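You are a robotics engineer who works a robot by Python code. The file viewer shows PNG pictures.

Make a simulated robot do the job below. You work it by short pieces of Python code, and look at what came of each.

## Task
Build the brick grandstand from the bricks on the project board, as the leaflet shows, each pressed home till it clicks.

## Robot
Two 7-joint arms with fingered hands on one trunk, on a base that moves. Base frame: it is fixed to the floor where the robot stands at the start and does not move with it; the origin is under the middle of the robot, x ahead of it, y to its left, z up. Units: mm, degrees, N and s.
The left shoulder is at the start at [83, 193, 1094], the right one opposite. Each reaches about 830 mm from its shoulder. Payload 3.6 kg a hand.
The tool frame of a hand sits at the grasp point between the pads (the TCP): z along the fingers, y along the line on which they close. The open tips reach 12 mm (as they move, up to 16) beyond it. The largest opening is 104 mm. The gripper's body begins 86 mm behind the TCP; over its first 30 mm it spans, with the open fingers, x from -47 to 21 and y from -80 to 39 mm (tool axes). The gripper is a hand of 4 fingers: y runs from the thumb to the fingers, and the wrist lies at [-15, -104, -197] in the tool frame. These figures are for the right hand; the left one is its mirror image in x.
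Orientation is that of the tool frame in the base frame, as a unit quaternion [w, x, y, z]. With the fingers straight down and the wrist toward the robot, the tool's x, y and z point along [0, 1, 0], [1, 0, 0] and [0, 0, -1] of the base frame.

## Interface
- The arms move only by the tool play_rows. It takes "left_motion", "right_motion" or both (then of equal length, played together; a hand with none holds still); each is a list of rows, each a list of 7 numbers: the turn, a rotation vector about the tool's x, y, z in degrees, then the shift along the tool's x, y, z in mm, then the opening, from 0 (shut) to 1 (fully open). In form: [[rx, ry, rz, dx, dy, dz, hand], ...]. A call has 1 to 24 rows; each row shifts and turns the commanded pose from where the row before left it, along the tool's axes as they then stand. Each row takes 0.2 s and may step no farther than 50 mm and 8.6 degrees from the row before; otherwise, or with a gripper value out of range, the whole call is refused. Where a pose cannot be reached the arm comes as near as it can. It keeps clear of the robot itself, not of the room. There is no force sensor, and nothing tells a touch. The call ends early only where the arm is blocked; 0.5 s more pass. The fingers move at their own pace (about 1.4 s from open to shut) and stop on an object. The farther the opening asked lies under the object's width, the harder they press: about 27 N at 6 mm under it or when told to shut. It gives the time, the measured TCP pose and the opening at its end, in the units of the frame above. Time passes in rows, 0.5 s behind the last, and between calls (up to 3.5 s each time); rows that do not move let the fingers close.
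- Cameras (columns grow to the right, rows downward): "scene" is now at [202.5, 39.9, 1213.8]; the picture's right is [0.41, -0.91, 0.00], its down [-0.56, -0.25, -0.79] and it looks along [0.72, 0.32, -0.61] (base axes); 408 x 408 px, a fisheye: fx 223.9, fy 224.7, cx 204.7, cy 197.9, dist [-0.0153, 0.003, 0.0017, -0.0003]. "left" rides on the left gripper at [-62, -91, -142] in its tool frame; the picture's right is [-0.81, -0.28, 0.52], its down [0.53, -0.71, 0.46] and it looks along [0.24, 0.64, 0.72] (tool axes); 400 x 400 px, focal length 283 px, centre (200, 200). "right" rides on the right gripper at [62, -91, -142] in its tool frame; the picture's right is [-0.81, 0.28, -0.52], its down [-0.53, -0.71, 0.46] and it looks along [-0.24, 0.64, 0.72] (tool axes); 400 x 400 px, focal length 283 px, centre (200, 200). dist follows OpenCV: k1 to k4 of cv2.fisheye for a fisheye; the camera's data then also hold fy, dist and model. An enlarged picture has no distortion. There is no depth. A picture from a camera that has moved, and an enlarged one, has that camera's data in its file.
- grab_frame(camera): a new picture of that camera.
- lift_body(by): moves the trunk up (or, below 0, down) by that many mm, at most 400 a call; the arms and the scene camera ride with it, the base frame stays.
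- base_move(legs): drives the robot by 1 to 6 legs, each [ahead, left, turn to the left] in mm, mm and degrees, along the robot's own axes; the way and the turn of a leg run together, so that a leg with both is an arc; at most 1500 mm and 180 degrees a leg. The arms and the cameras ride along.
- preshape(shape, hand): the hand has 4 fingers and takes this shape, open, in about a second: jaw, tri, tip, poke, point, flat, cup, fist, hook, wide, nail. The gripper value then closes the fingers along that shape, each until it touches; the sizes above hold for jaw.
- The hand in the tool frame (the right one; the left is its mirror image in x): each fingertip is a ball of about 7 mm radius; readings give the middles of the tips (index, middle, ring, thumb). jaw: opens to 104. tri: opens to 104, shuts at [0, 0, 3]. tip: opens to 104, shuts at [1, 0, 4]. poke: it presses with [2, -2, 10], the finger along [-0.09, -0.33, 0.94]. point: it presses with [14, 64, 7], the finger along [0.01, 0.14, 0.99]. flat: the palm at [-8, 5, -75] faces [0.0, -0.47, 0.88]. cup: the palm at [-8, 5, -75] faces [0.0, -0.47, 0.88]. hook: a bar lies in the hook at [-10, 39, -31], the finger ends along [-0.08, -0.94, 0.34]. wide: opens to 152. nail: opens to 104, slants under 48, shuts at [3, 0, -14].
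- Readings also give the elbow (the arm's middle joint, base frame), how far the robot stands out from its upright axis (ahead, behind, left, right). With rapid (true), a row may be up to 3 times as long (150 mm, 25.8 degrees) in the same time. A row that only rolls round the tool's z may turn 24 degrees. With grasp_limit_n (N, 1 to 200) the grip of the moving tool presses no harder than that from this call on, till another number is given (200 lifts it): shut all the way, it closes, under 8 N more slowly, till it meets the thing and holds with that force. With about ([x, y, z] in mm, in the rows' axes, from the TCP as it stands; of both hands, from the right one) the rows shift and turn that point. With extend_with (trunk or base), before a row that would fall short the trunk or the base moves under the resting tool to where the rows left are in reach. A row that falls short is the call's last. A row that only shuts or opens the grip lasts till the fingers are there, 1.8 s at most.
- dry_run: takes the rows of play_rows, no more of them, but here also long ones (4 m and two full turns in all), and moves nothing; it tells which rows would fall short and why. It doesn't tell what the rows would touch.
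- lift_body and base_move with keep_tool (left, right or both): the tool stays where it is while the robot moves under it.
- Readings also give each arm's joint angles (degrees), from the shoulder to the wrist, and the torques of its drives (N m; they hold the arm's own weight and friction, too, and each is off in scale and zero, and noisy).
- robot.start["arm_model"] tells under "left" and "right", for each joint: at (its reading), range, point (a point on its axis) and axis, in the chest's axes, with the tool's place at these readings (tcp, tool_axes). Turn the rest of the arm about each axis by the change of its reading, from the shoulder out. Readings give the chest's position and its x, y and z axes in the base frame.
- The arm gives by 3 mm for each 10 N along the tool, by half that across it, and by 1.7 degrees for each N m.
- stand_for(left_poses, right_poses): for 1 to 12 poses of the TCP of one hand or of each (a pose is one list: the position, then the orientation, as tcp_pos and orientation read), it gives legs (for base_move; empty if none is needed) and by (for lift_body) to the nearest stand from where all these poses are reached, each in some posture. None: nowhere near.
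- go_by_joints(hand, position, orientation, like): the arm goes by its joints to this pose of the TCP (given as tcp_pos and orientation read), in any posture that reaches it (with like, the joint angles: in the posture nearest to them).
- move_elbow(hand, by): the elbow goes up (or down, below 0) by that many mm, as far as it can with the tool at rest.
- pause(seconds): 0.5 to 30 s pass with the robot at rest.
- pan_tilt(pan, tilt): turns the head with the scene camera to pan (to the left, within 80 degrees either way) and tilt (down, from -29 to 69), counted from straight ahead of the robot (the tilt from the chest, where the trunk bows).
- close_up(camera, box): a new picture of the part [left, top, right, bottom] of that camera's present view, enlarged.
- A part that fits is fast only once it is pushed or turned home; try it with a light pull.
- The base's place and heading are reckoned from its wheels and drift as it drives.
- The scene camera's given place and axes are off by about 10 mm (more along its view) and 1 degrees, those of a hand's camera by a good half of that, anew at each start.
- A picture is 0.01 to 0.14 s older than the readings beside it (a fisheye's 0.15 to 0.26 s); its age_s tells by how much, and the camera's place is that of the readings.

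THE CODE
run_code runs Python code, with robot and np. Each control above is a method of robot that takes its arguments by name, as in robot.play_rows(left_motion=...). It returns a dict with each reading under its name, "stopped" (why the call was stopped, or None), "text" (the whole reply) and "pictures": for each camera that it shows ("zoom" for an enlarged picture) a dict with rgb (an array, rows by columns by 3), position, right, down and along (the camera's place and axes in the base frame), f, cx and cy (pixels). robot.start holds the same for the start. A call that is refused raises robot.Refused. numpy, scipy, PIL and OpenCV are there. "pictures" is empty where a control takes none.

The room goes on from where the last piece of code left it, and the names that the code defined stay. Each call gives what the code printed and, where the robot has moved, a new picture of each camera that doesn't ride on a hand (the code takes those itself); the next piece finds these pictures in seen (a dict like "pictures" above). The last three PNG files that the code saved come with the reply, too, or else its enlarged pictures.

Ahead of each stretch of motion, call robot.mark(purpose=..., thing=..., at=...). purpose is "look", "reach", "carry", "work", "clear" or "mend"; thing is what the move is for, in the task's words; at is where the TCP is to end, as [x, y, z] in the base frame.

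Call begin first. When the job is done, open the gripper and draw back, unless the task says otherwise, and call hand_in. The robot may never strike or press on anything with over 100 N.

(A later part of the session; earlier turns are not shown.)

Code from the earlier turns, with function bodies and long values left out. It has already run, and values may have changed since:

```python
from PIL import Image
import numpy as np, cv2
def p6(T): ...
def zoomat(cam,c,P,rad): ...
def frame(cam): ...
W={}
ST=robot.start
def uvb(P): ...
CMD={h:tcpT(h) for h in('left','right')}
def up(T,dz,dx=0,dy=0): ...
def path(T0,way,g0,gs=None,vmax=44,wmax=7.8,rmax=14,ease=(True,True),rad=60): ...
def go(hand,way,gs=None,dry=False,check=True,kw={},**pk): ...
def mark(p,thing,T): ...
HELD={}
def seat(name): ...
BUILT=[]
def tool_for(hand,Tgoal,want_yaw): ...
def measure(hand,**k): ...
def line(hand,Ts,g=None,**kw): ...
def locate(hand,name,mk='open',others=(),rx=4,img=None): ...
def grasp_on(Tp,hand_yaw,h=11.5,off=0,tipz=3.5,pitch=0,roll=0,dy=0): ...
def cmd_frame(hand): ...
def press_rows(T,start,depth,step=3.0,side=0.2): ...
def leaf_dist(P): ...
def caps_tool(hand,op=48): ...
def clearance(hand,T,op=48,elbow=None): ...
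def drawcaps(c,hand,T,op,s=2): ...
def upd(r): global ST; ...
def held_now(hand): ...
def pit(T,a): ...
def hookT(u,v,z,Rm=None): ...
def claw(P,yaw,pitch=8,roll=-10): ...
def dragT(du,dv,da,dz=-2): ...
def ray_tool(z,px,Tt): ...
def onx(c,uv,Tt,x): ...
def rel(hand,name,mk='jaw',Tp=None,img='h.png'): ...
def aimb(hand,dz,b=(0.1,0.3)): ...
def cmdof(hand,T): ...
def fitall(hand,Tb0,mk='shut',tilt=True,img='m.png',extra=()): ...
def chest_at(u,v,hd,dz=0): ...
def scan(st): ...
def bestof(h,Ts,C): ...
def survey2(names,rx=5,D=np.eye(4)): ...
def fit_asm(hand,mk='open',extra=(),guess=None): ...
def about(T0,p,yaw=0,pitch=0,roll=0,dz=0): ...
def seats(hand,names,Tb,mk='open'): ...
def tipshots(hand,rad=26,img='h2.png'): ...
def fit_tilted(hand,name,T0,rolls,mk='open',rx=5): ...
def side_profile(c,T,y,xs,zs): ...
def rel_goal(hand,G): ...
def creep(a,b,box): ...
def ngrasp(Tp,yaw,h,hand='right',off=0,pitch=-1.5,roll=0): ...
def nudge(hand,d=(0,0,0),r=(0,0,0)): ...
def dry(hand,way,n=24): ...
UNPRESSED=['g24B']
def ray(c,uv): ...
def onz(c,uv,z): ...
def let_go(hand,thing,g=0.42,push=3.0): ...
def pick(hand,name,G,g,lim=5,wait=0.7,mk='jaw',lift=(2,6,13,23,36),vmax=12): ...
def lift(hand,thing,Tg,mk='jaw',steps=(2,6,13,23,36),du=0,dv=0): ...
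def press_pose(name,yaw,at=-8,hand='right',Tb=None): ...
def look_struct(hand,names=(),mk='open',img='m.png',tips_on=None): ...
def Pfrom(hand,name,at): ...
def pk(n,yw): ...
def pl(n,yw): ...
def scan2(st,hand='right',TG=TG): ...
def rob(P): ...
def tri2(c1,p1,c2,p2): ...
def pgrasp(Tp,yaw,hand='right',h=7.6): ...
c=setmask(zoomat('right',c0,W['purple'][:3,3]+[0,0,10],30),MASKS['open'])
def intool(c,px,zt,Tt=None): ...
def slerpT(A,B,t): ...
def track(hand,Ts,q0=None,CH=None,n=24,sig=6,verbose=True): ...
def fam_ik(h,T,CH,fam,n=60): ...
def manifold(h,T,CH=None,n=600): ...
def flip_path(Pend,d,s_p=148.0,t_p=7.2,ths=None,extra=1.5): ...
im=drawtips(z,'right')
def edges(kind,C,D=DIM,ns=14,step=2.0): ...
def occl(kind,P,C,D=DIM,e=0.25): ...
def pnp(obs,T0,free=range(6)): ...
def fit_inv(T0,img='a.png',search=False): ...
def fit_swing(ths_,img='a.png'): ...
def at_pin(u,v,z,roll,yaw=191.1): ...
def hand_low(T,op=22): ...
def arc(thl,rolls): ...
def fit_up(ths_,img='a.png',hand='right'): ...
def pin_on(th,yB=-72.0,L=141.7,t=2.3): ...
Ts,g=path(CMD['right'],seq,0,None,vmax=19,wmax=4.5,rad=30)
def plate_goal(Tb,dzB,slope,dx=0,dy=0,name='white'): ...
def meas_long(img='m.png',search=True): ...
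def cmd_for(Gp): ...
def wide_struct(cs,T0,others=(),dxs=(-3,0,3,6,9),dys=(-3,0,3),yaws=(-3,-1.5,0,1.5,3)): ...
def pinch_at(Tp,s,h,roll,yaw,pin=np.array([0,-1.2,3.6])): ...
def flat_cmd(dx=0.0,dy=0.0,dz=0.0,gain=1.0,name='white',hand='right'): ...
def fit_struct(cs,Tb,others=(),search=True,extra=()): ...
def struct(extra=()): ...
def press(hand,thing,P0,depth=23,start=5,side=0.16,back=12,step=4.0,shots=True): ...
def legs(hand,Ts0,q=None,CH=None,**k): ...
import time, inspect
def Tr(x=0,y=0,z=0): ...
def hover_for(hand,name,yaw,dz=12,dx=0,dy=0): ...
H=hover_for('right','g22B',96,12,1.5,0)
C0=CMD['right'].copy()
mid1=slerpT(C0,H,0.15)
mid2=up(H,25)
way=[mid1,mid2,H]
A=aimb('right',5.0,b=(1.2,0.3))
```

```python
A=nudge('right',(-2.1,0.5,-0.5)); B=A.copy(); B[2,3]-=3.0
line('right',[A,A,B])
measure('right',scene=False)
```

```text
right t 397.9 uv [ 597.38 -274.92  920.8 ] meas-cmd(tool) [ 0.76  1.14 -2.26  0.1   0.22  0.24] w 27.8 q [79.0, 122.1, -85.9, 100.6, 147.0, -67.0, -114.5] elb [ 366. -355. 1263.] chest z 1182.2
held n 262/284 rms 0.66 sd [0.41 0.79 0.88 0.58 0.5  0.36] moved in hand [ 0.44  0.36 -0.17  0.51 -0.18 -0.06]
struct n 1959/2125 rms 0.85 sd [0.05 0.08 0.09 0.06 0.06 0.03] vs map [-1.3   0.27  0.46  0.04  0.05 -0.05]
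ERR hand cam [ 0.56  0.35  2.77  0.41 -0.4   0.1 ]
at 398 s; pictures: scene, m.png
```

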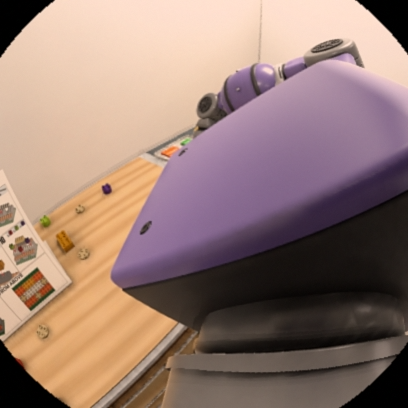

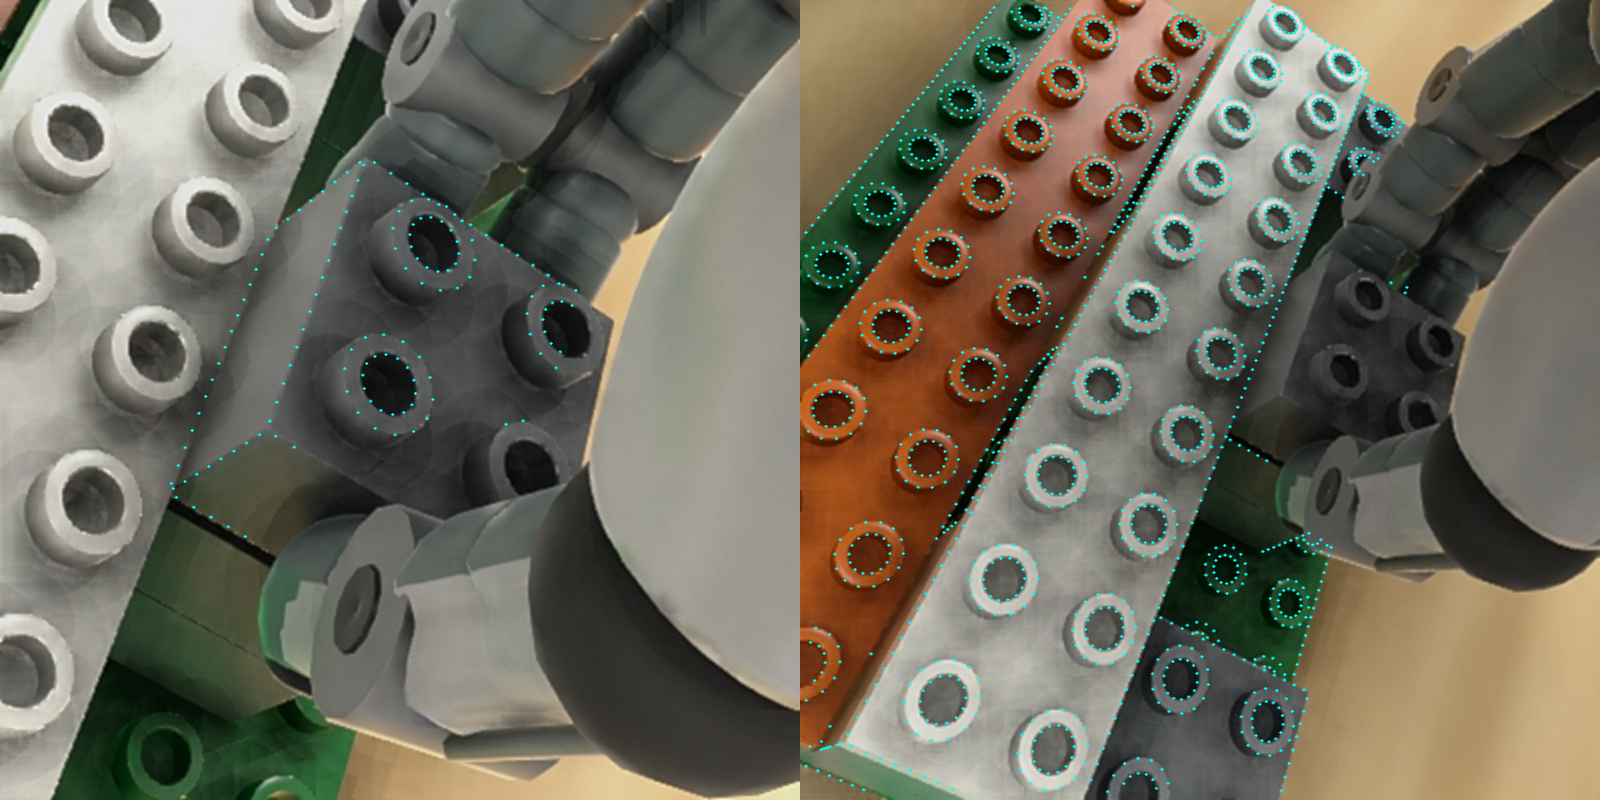

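```python
r=let_go('right','grey 2x2 brick',g=0.40,push=3.0)
print(r)
print(BUILT,UNPRESSED,HELD)
print(np.round(uvb(CMD['right'][:3,3]),1))
```

```text
grip 42.0 [[9.0, 27.8, 4.2], [-7.6, 28.2, 4.0], [-24.9, -7.4, -57.1], [-0.3, -28.7, 3.2]] None
[[ -0.91  -0.42   0.02 656.61]
 [ -0.42   0.91   0.01 -64.8 ]
 [ -0.02  -0.    -1.   920.06]
 [  0.     0.     0.     1.  ]]
['g26A', 'g26B', 'g26C', 'orangeB', 'g24B', 'g24A', 'g24C', 'white', 'g22B'] ['g22B'] {}
[[ 598.3 -276.   920.1]]
at 400 s; pictures: scene
```

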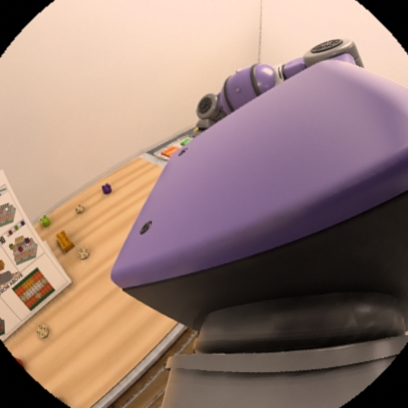

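```python
look_struct('right',['g22B'])
G=grasp_on(W['g22C'],21,h=11,off=-1.5,dy=2.5)
Hh=up(G,29)
C0=CMD['right'].copy()
a=up(C0,40); b=Hh.copy(); b[2,3]=a[2,3]-15
way=[a,b,Hh]
print(np.round(uvb(Hh[:3,3]),1))
d=dry('right',way)
Ts=path(C0,way)
Ts=Ts[0] if isinstance(Ts,tuple) else Ts
print(len(Ts))
_=track('right',Ts)
```

```text
struct n 2014/2271 rms 0.94 sd [0.06 0.09 0.1  0.07 0.08 0.04] vs map [ 0.25  1.1   0.09  0.04  0.02 -0.1 ] uv [ 564.61 -279.76  859.67] 5.82
ref n 2209/2457 rms 0.90 sd [0.05 0.08 0.09 0.07 0.07 0.03]
g22B [ 0.8   0.68  3.09  3.11 -2.73 -1.26] n 299/319 rms 0.80 sd [0.36 0.61 0.69 0.55 0.59 0.35]
[[ 759.9 -375.1  902.2]]
every row is in reach
right fingertips at the last pose, as now bent (base frame): [[855.0, -83.0, 900.0], [866.0, -96.0, 900.0], [849.0, -132.0, 960.0], [816.0, -126.0, 901.0]]
Traceback (most recent call last):
  File "code291", line 9, in <module>
    Ts=path(C0,way)
TypeError: path() missing 1 required positional argument: 'g0'
at 400 s; pictures: scene, m.png
```

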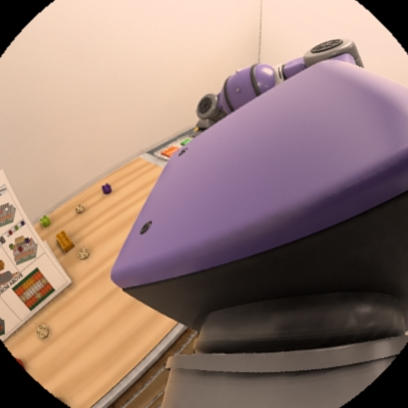

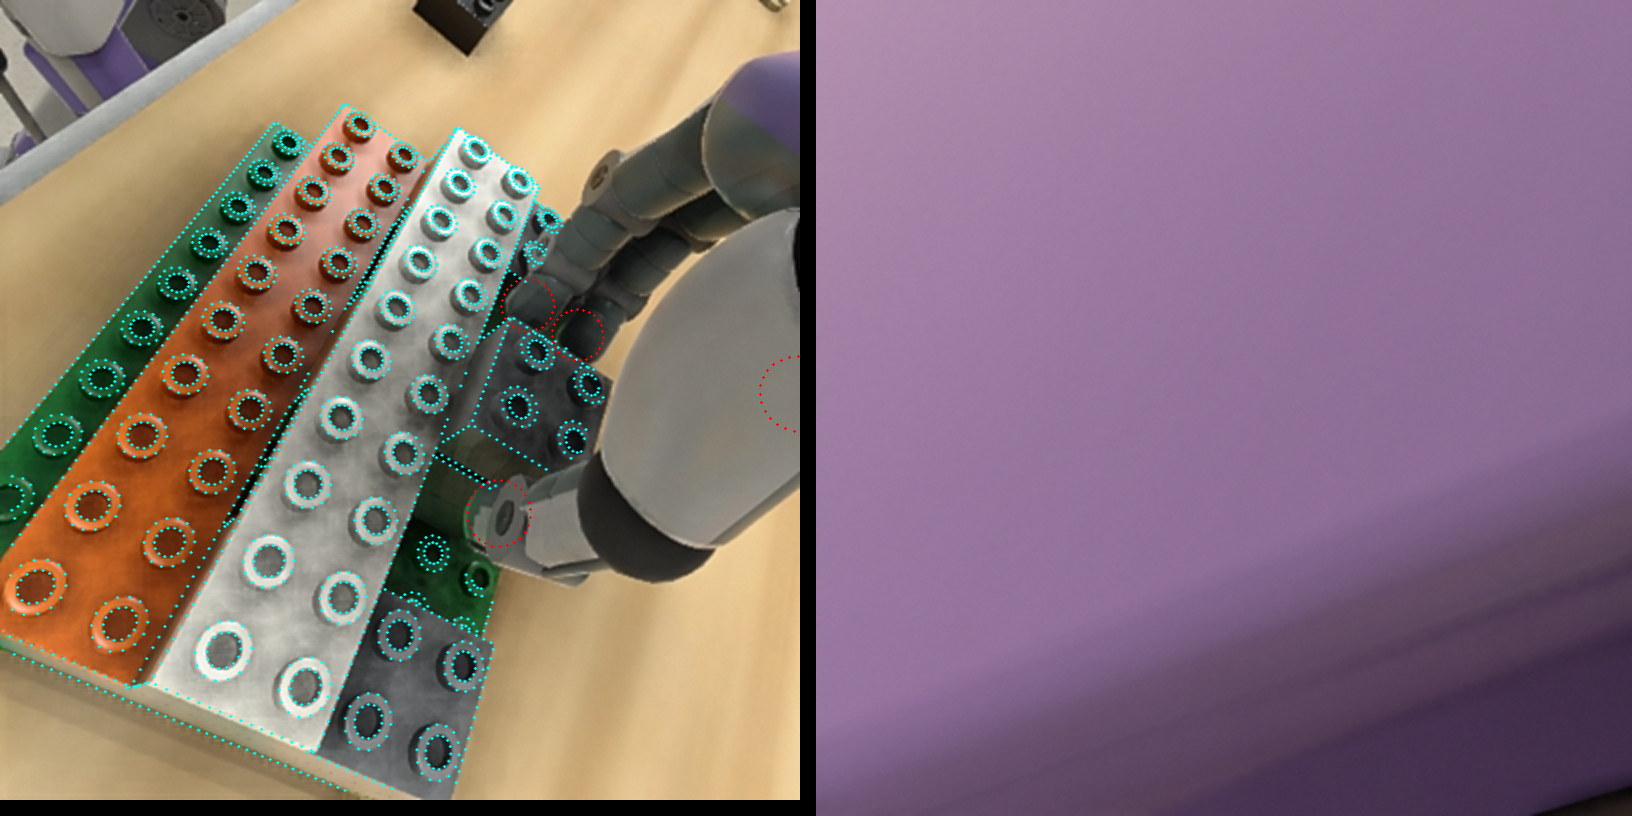

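```python
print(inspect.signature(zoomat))
Pw=(W['base']@seat('g22B'))
c=zoomat('right',(Pw@np.array([-8,-8,8,1]))[:3],30)
print(type(c), c.keys() if isinstance(c,dict) else '')
im=cv2.resize(c['rgb'],(900,900),interpolation=cv2.INTER_CUBIC)
im=np.clip((im/255.)**0.6*255,0,255).astype(np.uint8)
from PIL import Image
Image.fromarray(im).save('z.png')
```

```text
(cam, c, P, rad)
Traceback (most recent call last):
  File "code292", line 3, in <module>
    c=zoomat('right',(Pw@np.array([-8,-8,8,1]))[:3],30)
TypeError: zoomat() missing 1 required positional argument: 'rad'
at 400 s; pictures: none, as the robot has not moved
```

```python
from PIL import Image
def peek(cam,P,rad=30,gam=0.6,size=900,img='z.png'):
    c0=frame(cam)
    c=zoomat(cam,c0,np.asarray(P,float),rad)
    im=cv2.resize(c['rgb'],(size,size),interpolation=cv2.INTER_CUBIC)
    im=np.clip((im/255.)**gam*255,0,255).astype(np.uint8)
    if img: Image.fromarray(im).save(img)
    return c,im
c,_=peek('right',(Pw@np.array([-8,-8,8,1]))[:3],30)
```

```text
at 400 s; pictures: z.png
```

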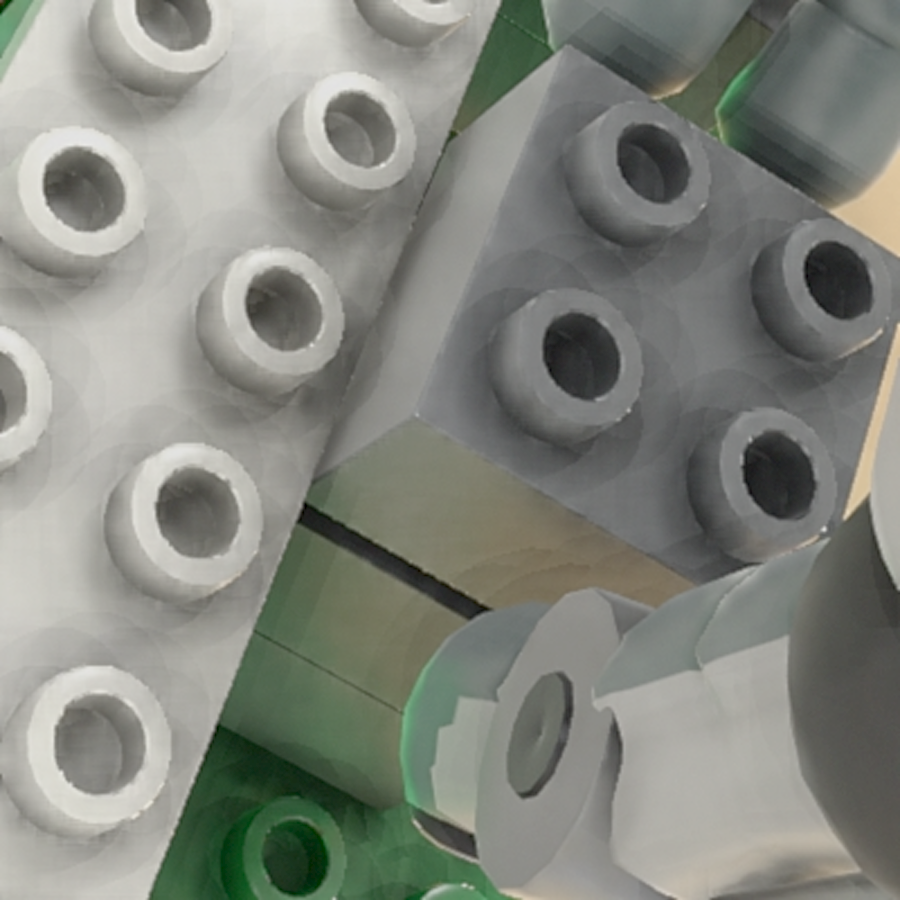

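```python
mark('reach','grey 2x2 brick',Hh)
go('right',way,gs=[0.40,0.44,0.44])
T=locate('right','g22C',mk='open',img='l.png')
```

```text
15 rows: every row is in reach
right t 403.1 uv [ 757.89 -375.24  903.9 ] meas-cmd(tool) [ 0.59 -1.87 -1.72  0.1  -0.05 -0.01] w 45.1 q [79.8, 111.7, -86.1, 80.0, 144.5, -33.7, -54.1] elb [ 414. -356. 1230.] chest z 1180.7
g22C vs map [-1.41 -0.81 -2.86  0.    0.   -0.13] score 0.46 n 185/202 rms 0.75 sd [0.3  0.47 0.79 0.33]
at 403 s; pictures: scene, l.png
```

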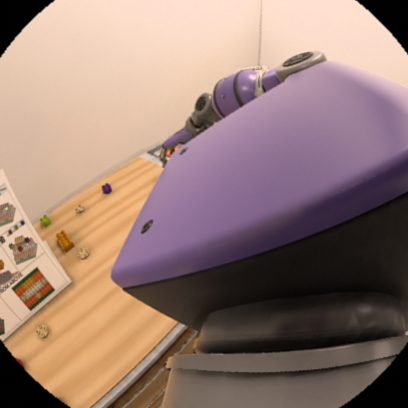

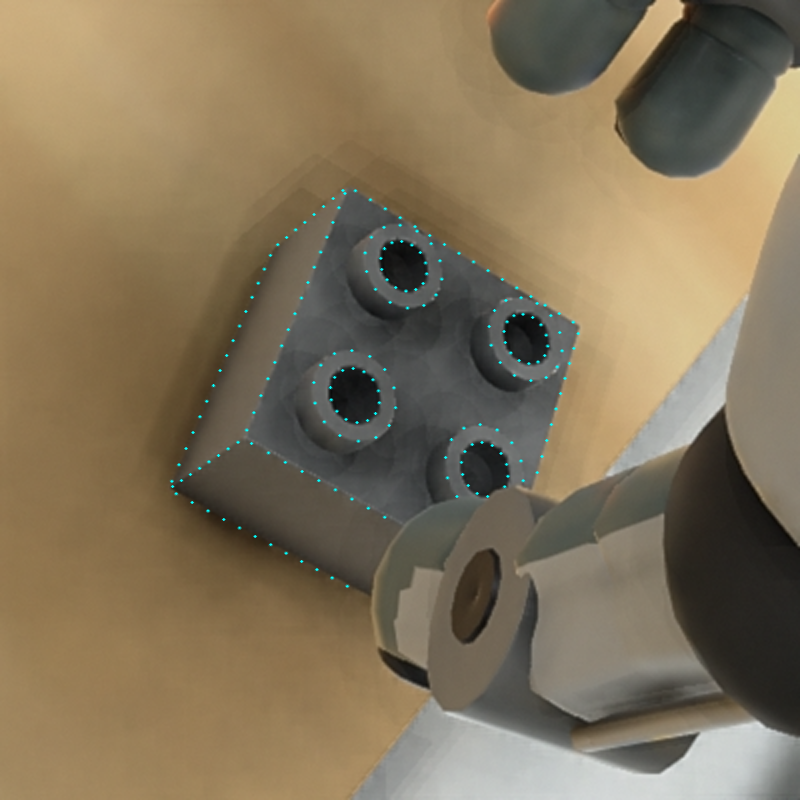

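```python
print(np.round(uvb(T[:3,3]),1),np.round(uvb(W['g22C'][:3,3]),1))
W['g22C']=T
G=grasp_on(W['g22C'],21,h=11,off=-1.5,dy=2.5)
Tg=pick('right','g22C',G,0.41,lim=5)
```

```text
[[ 755.7 -373.6  855.8]] [[ 757.  -374.6  858.7]]
right t 404.5 uv [ 758.15 -374.8   872.7 ] meas-cmd(tool) [-0.49 -0.66 -2.38 -0.    0.    0.38] w 43.6 q [82.8, 108.8, -92.4, 78.5, 147.3, -30.3, -57.7] elb [ 423. -355. 1211.] chest z 1180.7
grip 27.2 [[8.9, 19.2, 3.6], [-8.0, 19.3, 4.3], [-24.4, -7.1, -60.0], [0.1, -23.6, 2.7]] None
406.7 26.0 [[8.9, 19.2, 3.6], [-8.0, 19.3, 4.3], [-25.1, -6.5, -63.5], [0.1, -23.6, 2.7]]
g22C n 134/138 rms 0.73 sd [0.51 1.11 1.22 0.76 0.61 0.44] uv [ 757.6 -373.9  857.5] tilt [  1.06  -0.92 -70.32] 
 tips in piece [[-8.6, 20.9, 10.8], [8.3, 21.1, 10.1], [0.5, -21.8, 12.6]] w 26.0 tips [[8.9, 19.2, 3.6], [-8.0, 19.3, 4.3], [0.1, -23.6, 2.7]] tq [1.27, 10.25, 4.53, -1.82, 0.25, 0.32, 0.18]
at 407 s; pictures: scene, g.png
```

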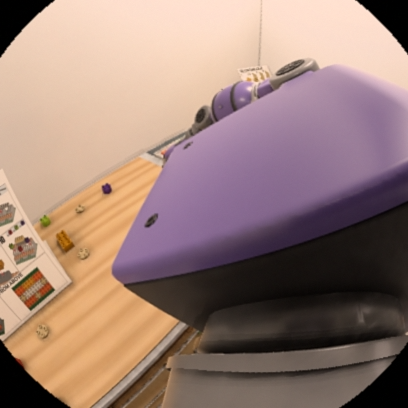

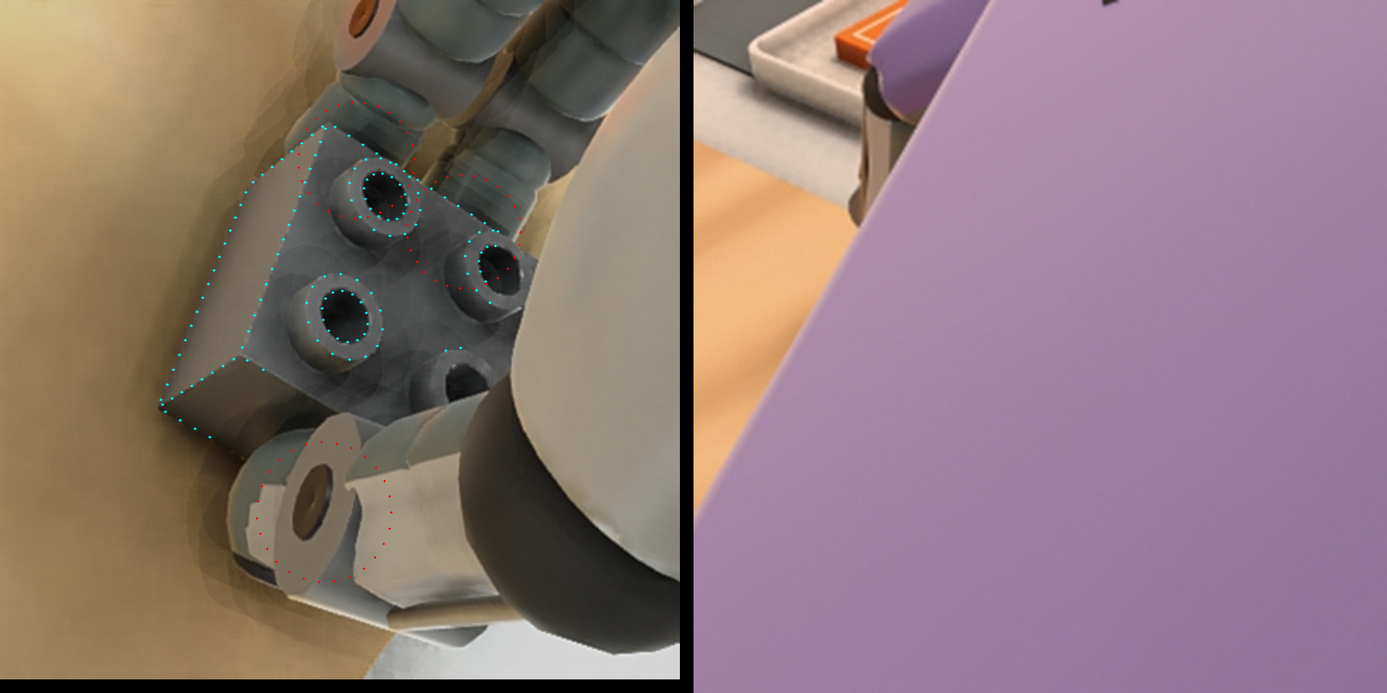

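```python
r=lift('right','grey 2x2 brick',Tg)
H=hover_for('right','g22C',96,12,1.5,0)
C0=CMD['right'].copy()
mid1=slerpT(C0,H,0.2); mid1[2,3]=H[2,3]+15
mid2=up(H,18)
way=[mid1,mid2,H]
d=dry('right',way)
```

```text
right t 408.1 uv [ 757.61 -374.83  908.8 ] meas-cmd(tool) [-0.33 -1.17 -2.48 -0.    0.    0.38] w 26.2 q [79.7, 112.1, -85.5, 80.5, 143.4, -33.7, -52.6] elb [ 412. -356. 1227.] chest z 1180.7
g22C n 131/135 rms 0.68 sd [0.5  0.96 1.11 0.73 0.62 0.43] uv [ 756.6 -374.4  892.2] tilt [  2.17   0.29 -70.03] 
 tips in piece [[-8.5, 21.1, 10.4], [8.5, 21.2, 10.1], [0.4, -21.6, 12.6]] w 26.2 tips [[8.9, 19.2, 3.6], [-8.0, 19.3, 4.3], [0.1, -23.6, 2.7]] tq [1.19, 11.22, 4.95, -2.47, 0.22, 0.39, 0.25]
moved in hand [-0.29 -0.13  0.11  0.18  1.49  0.23]
every row is in reach
right fingertips at the last pose, as now bent (base frame): [[666.0, -109.0, 926.0], [682.0, -102.0, 927.0], [705.0, -117.0, 996.0], [692.0, -144.0, 929.0]]
at 408 s; pictures: scene, h.png
```

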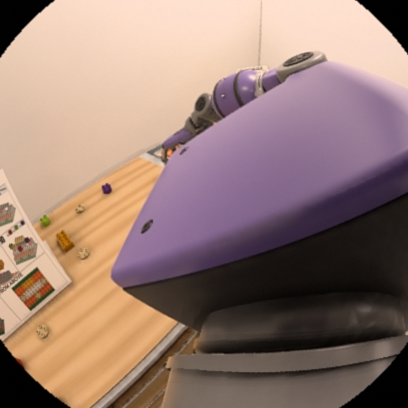

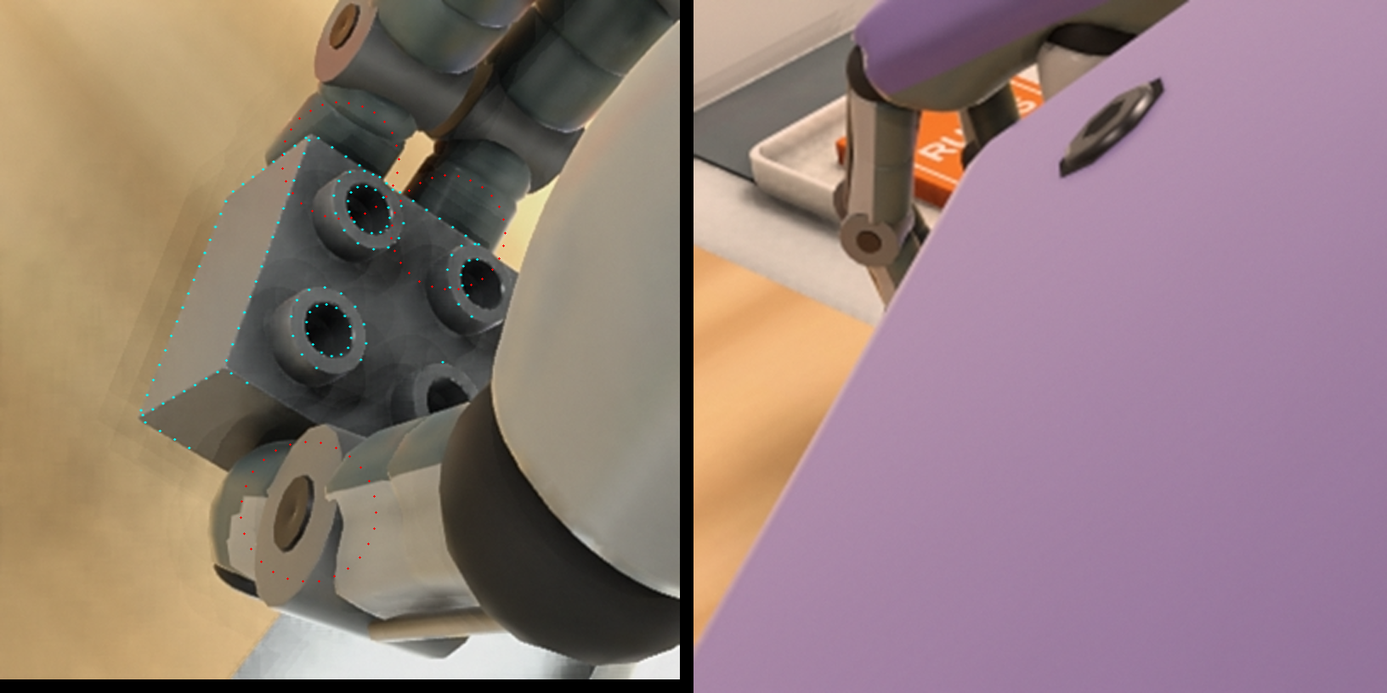

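```python
mark('carry','grey 2x2 brick',H)
go('right',way,vmax=30)
measure('right',scene=False)
```

```text
14 rows: every row is in reach
right t 411.4 uv [ 602.93 -338.49  930.4 ] meas-cmd(tool) [ 1.55  0.67 -0.78 -0.05  0.23  0.35] w 27.2 q [94.6, 120.2, -91.0, 86.5, 138.4, -81.5, -114.7] elb [ 359. -364. 1226.] chest z 1180.7
held n 257/275 rms 0.68 sd [0.37 0.76 0.87 0.6  0.44 0.35] moved in hand [-0.25 -0.24  0.42 -1.18  0.65 -1.08]
struct n 1736/1948 rms 0.92 sd [0.06 0.11 0.11 0.06 0.07 0.04] vs map [-0.34  0.38  0.38 -0.02 -0.01  0.08]
ERR hand cam [ 0.75 -0.33 13.63 -1.    0.77 -1.4 ]
at 411 s; pictures: scene, m.png
```

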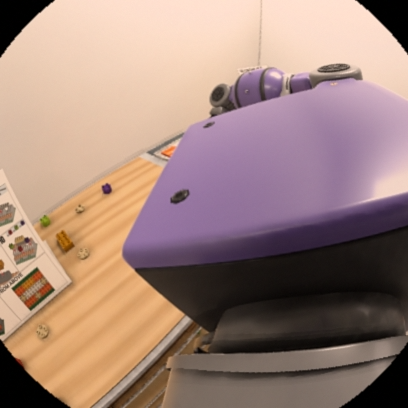

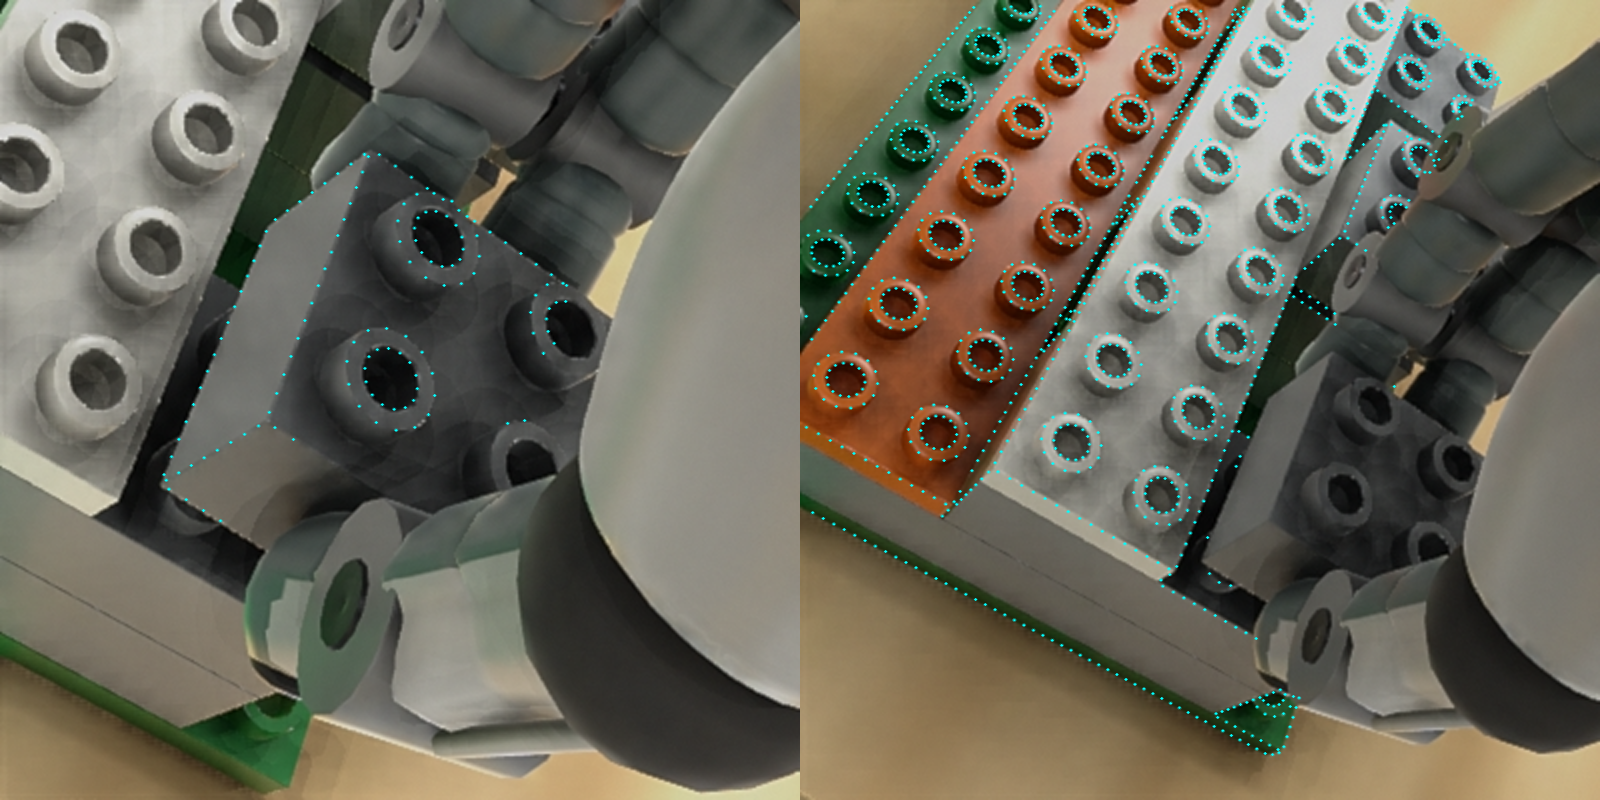

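```python
A=aimb('right',5.0,b=(0.7,0.3))
line('right',[slerpT(CMD['right'],A,0.6),A])
measure('right',scene=False)
```

```text
right t 412.1 uv [ 604.48 -337.64  921.9 ] meas-cmd(tool) [-0.4   1.   -0.8   0.27 -0.08  0.31] w 27.2 q [95.6, 119.7, -92.9, 86.0, 138.9, -81.0, -117.5] elb [ 360. -364. 1220.] chest z 1180.7
held n 254/273 rms 0.67 sd [0.38 0.79 0.86 0.57 0.44 0.36] moved in hand [ 0.08  0.05 -0.03  0.04 -0.12  0.12]
struct n 1709/1930 rms 0.90 sd [0.05 0.11 0.1  0.05 0.07 0.04] vs map [ 0.72 -0.63 -0.45  0.11 -0.08  0.03]
ERR hand cam [ 1.91  0.66  5.54 -0.31 -0.45  0.01]
at 412 s; pictures: scene, m.png
```

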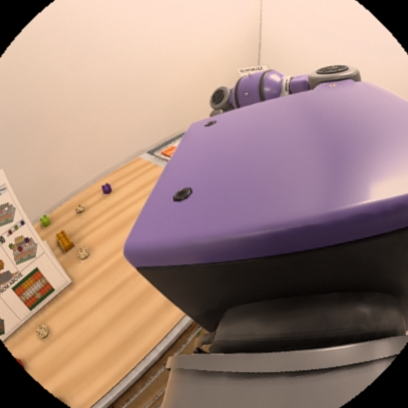

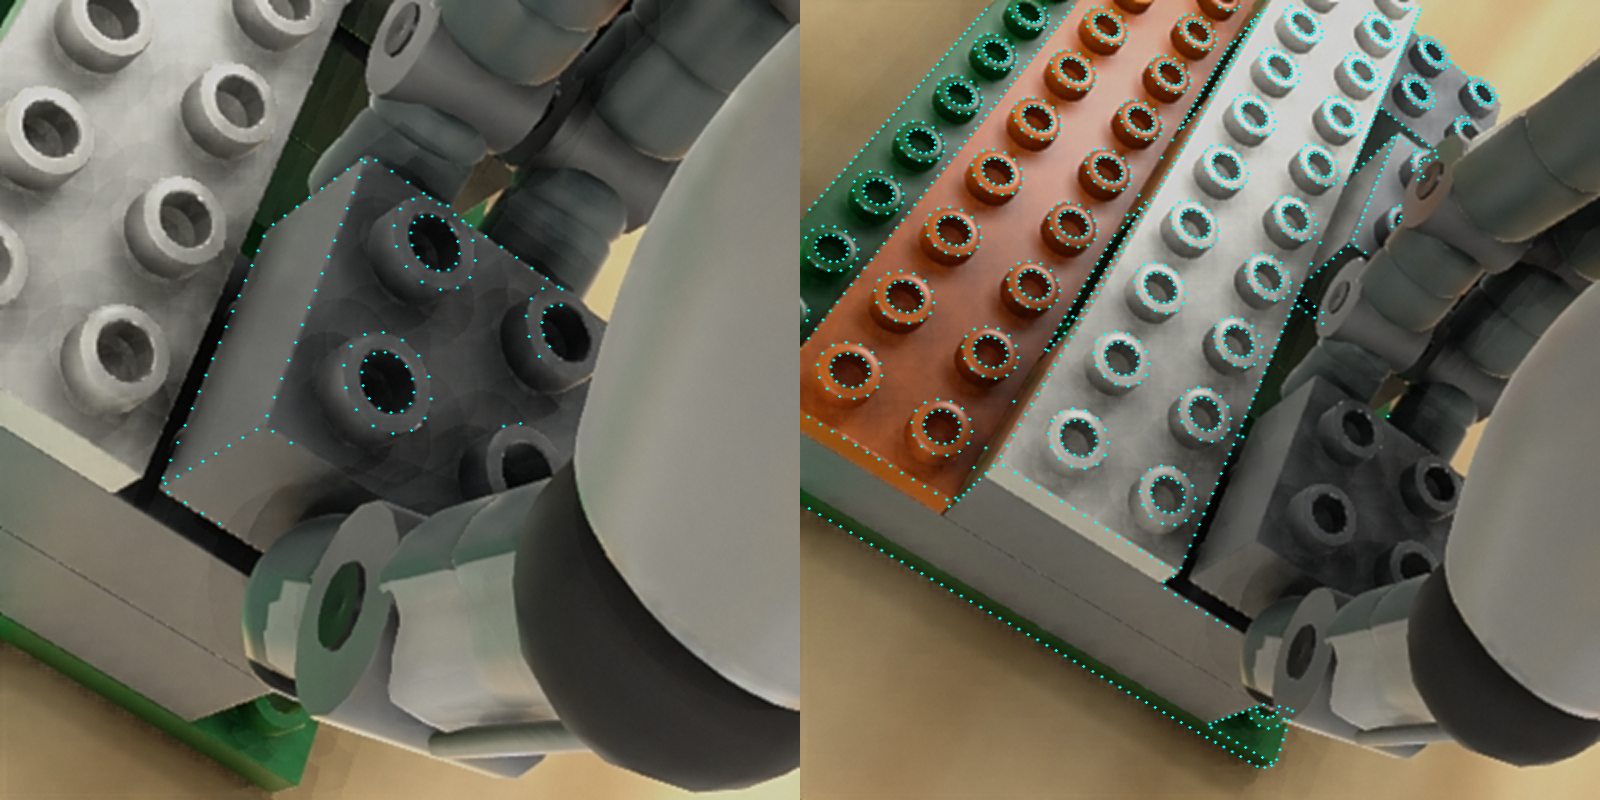

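```python
A=nudge('right',(-2.3,-0.5,-0.8)); B=A.copy(); B[2,3]-=3.2
line('right',[A,A,B])
measure('right',scene=False)
```

```text
right t 413.0 uv [ 601.82 -338.01  920.1 ] meas-cmd(tool) [-0.11  1.39 -3.02  0.3  -0.19  0.31] w 27.8 q [95.8, 119.8, -93.6, 86.0, 139.0, -80.6, -117.9] elb [ 360. -361. 1219.] chest z 1180.7
held n 238/261 rms 0.74 sd [0.47 0.86 0.93 0.61 0.51 0.39] moved in hand [ 0.61  0.61 -0.17  0.79  0.49  0.45]
struct n 1621/1815 rms 0.90 sd [0.06 0.12 0.11 0.05 0.07 0.04] vs map [-1.43 -0.34 -1.16 -0.01  0.14 -0.33]
ERR hand cam [ 0.9   0.61  2.19  0.5  -0.06  0.82]
at 413 s; pictures: scene, m.png
```

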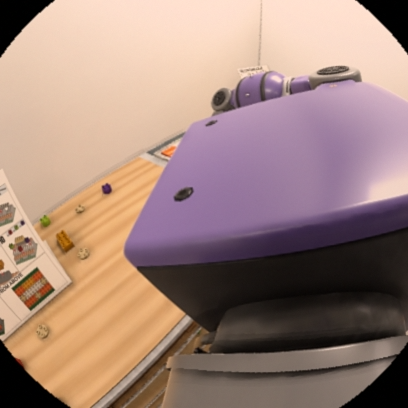

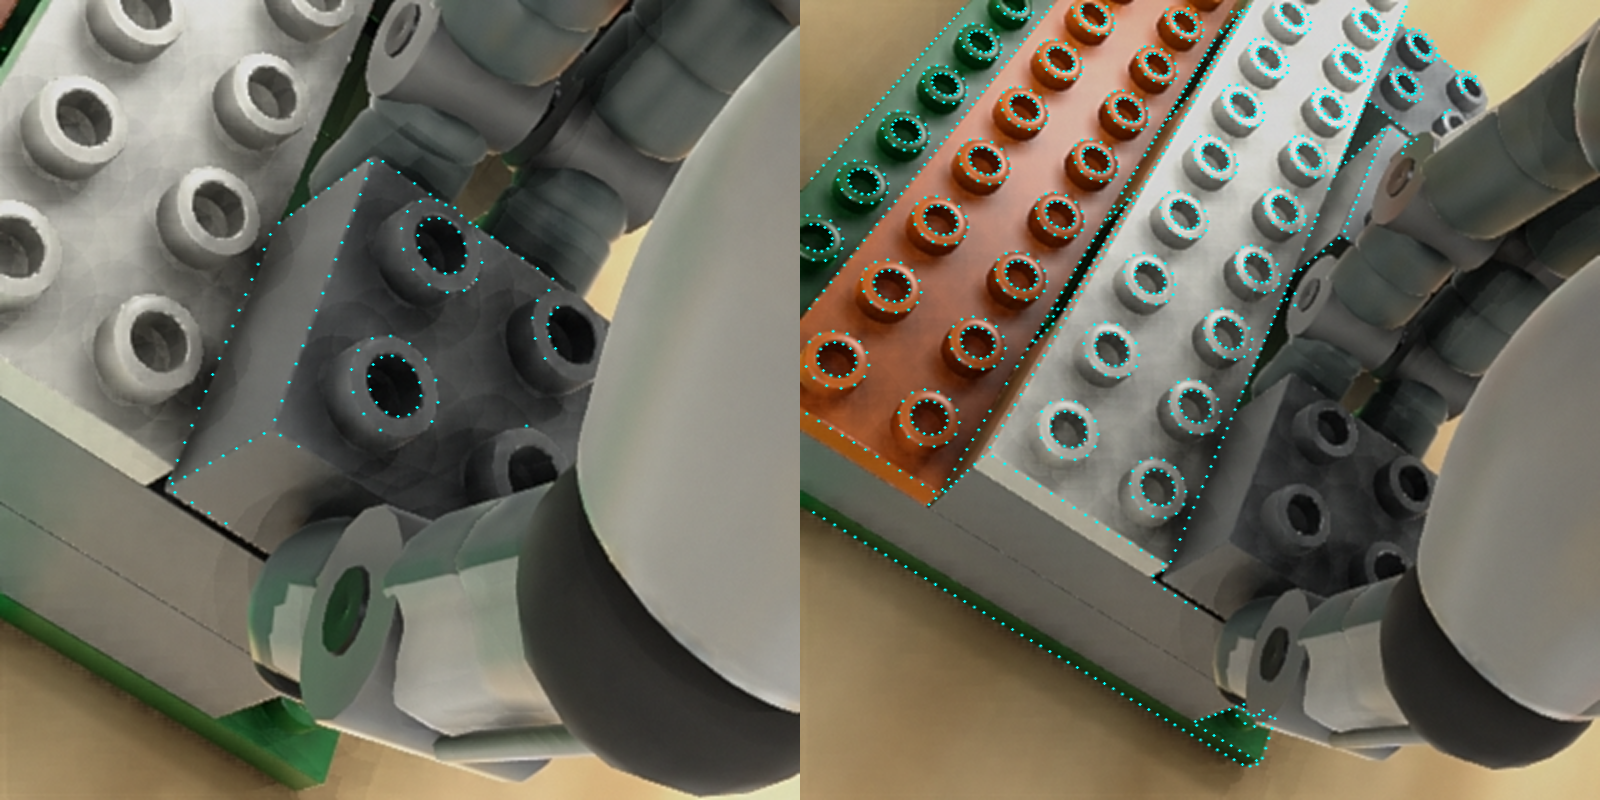

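```python
r=let_go('right','grey 2x2 brick',g=0.39,push=2.0)
look_struct('right',['g22C','g22B'])
C0=CMD['right'].copy()
for yw in (84,174):
    G=grasp_on(W['g22A'],yw,h=11,off=-1.5,dy=2.5)
    Hh=up(G,29)
    a=up(C0,45); b=Hh.copy(); b[2,3]=a[2,3]-15
    print('yaw',yw); d=dry('right',[a,b,Hh,G])
```

```text
grip 41.0 [[9.1, 27.1, 4.4], [-8.5, 27.1, 3.8], [-25.0, -6.5, -58.4], [-1.3, -29.2, 3.4]] None
struct n 1882/2197 rms 0.94 sd [0.05 0.14 0.13 0.05 0.07 0.04] vs map [-0.41  0.89  0.52 -0.06  0.12  0.29] uv [ 562.59 -280.51  858.94] 5.88
ref n 2382/2664 rms 0.88 sd [0.05 0.12 0.1  0.05 0.06 0.03]
g22C [0.74 0.21 2.39 0.61 0.43 1.48] n 240/252 rms 0.68 sd [0.38 0.62 0.67 0.64 0.58 0.39]
g22B [-0.65 -0.61  3.69  1.74  1.31  0.8 ] n 58/78 rms 1.07 sd [1.97 5.99 4.24 2.47 1.44 0.98]
yaw 84
right hand would fall short: row 10, 11, 12, 13, 14, 15, 16, 17 (row 10: joint 4 at its end (1 is at the shoulder); short by 32.0 mm and 1.0 degrees; another posture of the arm reaches the last pose; with extend_with the robot looks for a place from which the rows are in reach)
right fingertips at the last pose, as now bent (base frame): [[383.0, 466.0, 871.0], [400.0, 471.0, 871.0], [423.0, 440.0, 933.0], [405.0, 414.0, 872.0]]
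yaw 174
every row is in reach
right fingertips at the last pose, as now bent (base frame): [[369.0, 425.0, 871.0], [364.0, 442.0, 871.0], [395.0, 466.0, 933.0], [422.0, 447.0, 872.0]]
at 415 s; pictures: scene, m.png
```

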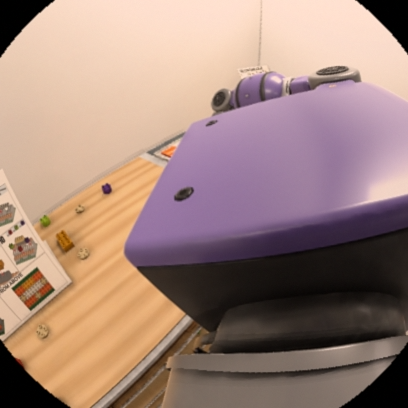

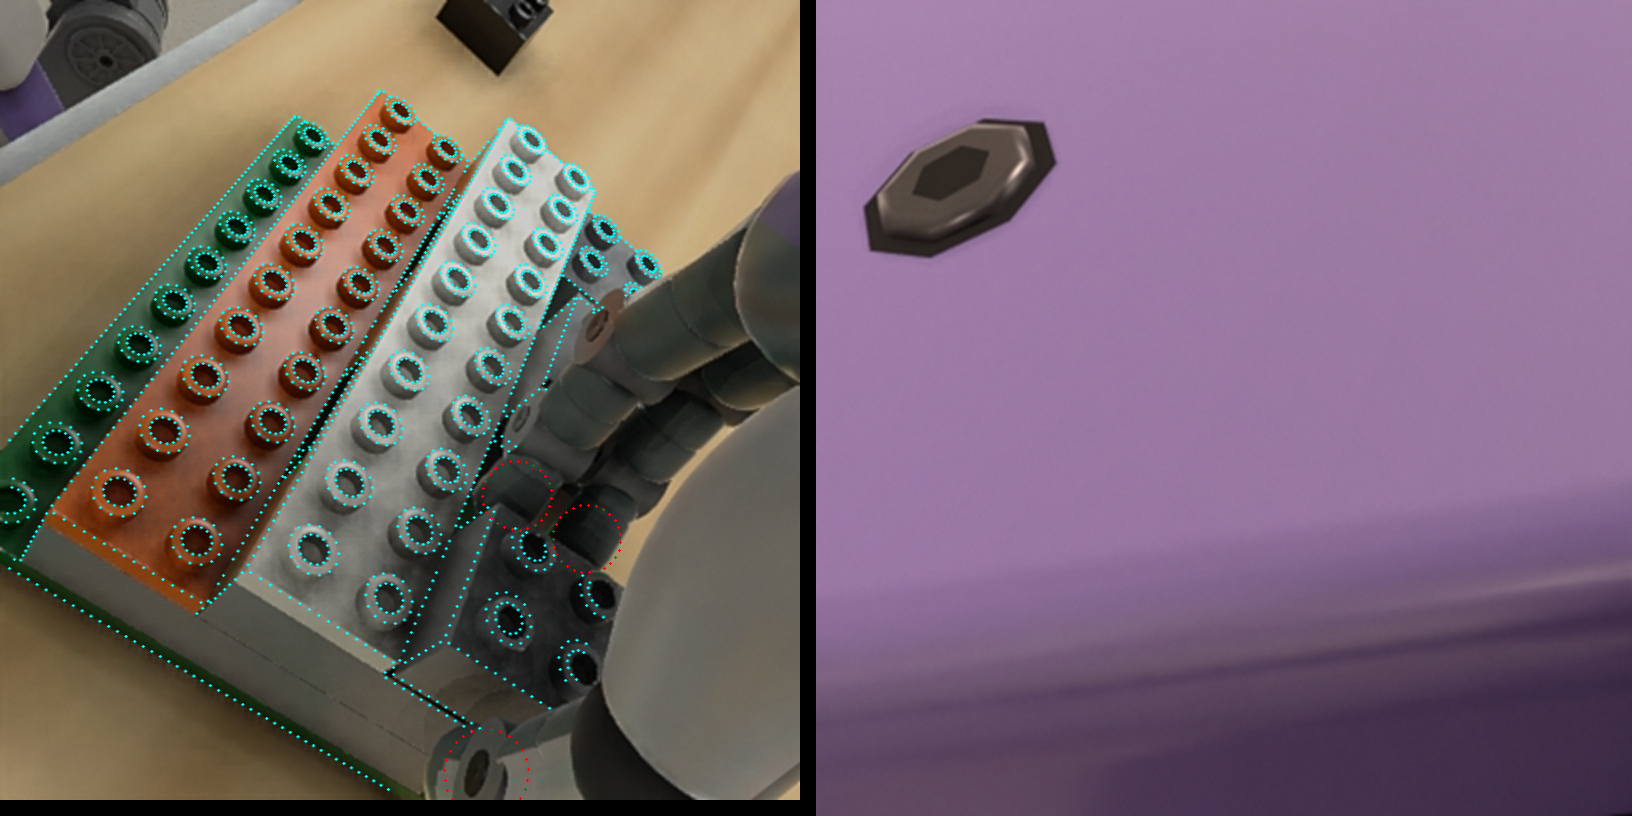

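```python
print('left tcp uv',np.round(uvb(np.array(ST['left_tcp_pos'])),0),'elbow',np.round(uvb(np.array(ST['left_elbow'])),0))
G=grasp_on(W['g22A'],174,h=11,off=-1.5,dy=2.5); Hh=up(G,29)
a=up(C0,45); b=Hh.copy(); b[2,3]=a[2,3]-15
way=[a,b,Hh]
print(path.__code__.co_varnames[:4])
Ts,gs_=path(C0,way,0.4)
print(len(Ts))
r=track('right',Ts+[G])
print(clearance('right',G))
```

```text
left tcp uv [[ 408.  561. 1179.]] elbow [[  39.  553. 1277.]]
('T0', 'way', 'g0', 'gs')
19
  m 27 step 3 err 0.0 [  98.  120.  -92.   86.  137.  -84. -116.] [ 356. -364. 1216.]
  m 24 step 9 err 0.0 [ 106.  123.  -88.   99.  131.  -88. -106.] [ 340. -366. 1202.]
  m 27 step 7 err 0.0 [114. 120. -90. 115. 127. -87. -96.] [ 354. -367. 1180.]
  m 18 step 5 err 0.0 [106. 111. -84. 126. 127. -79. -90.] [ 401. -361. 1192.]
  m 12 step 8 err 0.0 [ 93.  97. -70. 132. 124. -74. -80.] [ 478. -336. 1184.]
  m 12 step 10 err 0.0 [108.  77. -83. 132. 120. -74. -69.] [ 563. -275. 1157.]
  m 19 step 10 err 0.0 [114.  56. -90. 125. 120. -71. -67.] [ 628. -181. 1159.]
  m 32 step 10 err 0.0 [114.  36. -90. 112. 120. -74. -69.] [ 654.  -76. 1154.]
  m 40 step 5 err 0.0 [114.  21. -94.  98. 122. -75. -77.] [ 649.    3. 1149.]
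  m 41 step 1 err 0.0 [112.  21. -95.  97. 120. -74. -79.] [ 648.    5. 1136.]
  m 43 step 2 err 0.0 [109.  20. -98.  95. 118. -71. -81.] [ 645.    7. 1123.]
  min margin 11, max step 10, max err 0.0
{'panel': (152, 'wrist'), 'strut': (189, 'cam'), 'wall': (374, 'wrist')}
at 415 s; pictures: none, as the robot has not moved
```

```python
mark('reach','grey 2x2 brick',Hh)
go('right',way,gs=[0.39,0.44,0.44])
T=locate('right','g22A',mk='open',img='l.png')
```

```text
19 rows: every row is in reach
right t 419.2 uv [510.35 286.08 905.  ] meas-cmd(tool) [-1.3  -3.31 -2.82 -0.07 -0.09  0.38] w 45.6 q [98.5, 20.1, -78.3, 95.7, 108.0, -85.9, -73.9] elb [ 635.    3. 1080.] chest z 1181.7
g22A vs map [-1.43 -3.26 -2.11  0.    0.   -0.02] score 0.6 n 210/218 rms 0.70 sd [0.41 0.25 0.67 0.3 ]
at 419 s; pictures: scene, l.png
```

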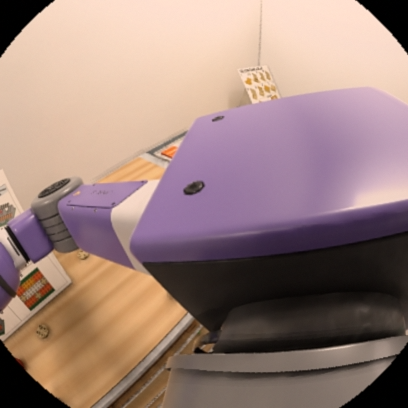

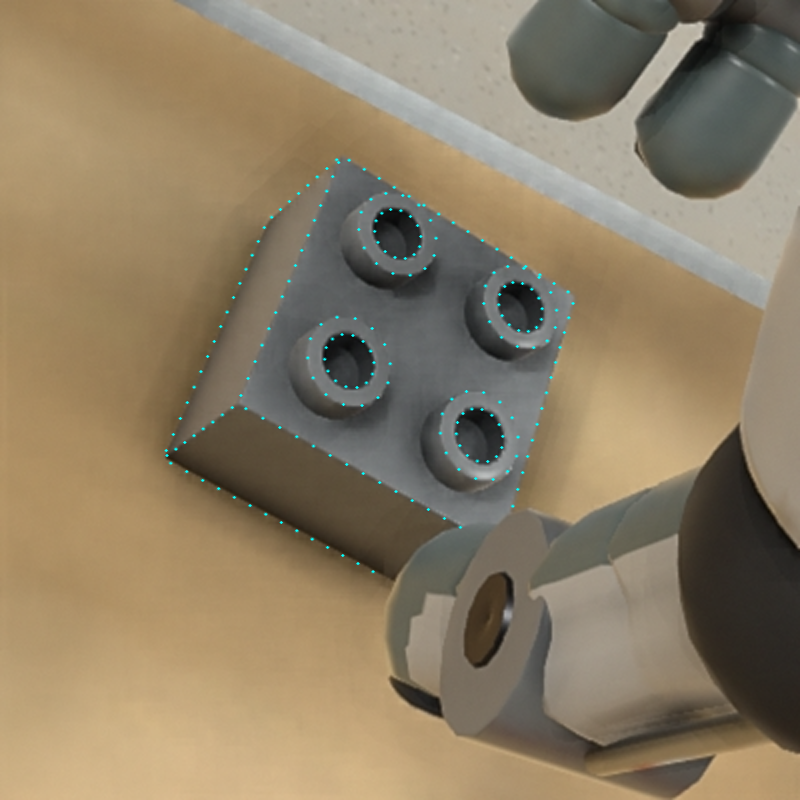

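```python
W['g22A']=T
G=grasp_on(W['g22A'],174,h=11,off=-1.5,dy=2.5)
Tg=pick('right','g22A',G,0.41,lim=5)
```

```text
right t 420.8 uv [505.41 282.99 872.3 ] meas-cmd(tool) [-1.   -0.13 -1.23  0.29  0.36 -0.22] w 43.2 q [95.4, 20.1, -80.1, 95.4, 104.8, -84.3, -75.6] elb [ 630.    1. 1063.] chest z 1181.7
grip 28.5 [[9.1, 20.1, 4.6], [-8.7, 19.8, 4.2], [-24.5, -6.9, -60.9], [-0.4, -22.9, 3.2]] None
423.0 29.1 [[9.1, 20.1, 4.6], [-8.7, 19.8, 4.2], [-25.2, -4.3, -64.0], [-0.4, -22.9, 3.2]]
g22A n 137/142 rms 0.75 sd [1.03 0.48 1.13 0.64 0.72 0.45] uv [506.4 281.1 857.8] tilt [-1.02  0.72 -6.09] 
 tips in piece [[-21.3, -7.9, 9.4], [-21.2, 9.9, 10.1], [21.6, 2.0, 11.7]] w 29.1 tips [[9.1, 20.1, 4.6], [-8.7, 19.8, 4.2], [-0.4, -22.9, 3.2]] tq [10.29, -1.54, 5.44, 2.01, 0.63, 0.19, 0.2]
at 423 s; pictures: scene, g.png
```

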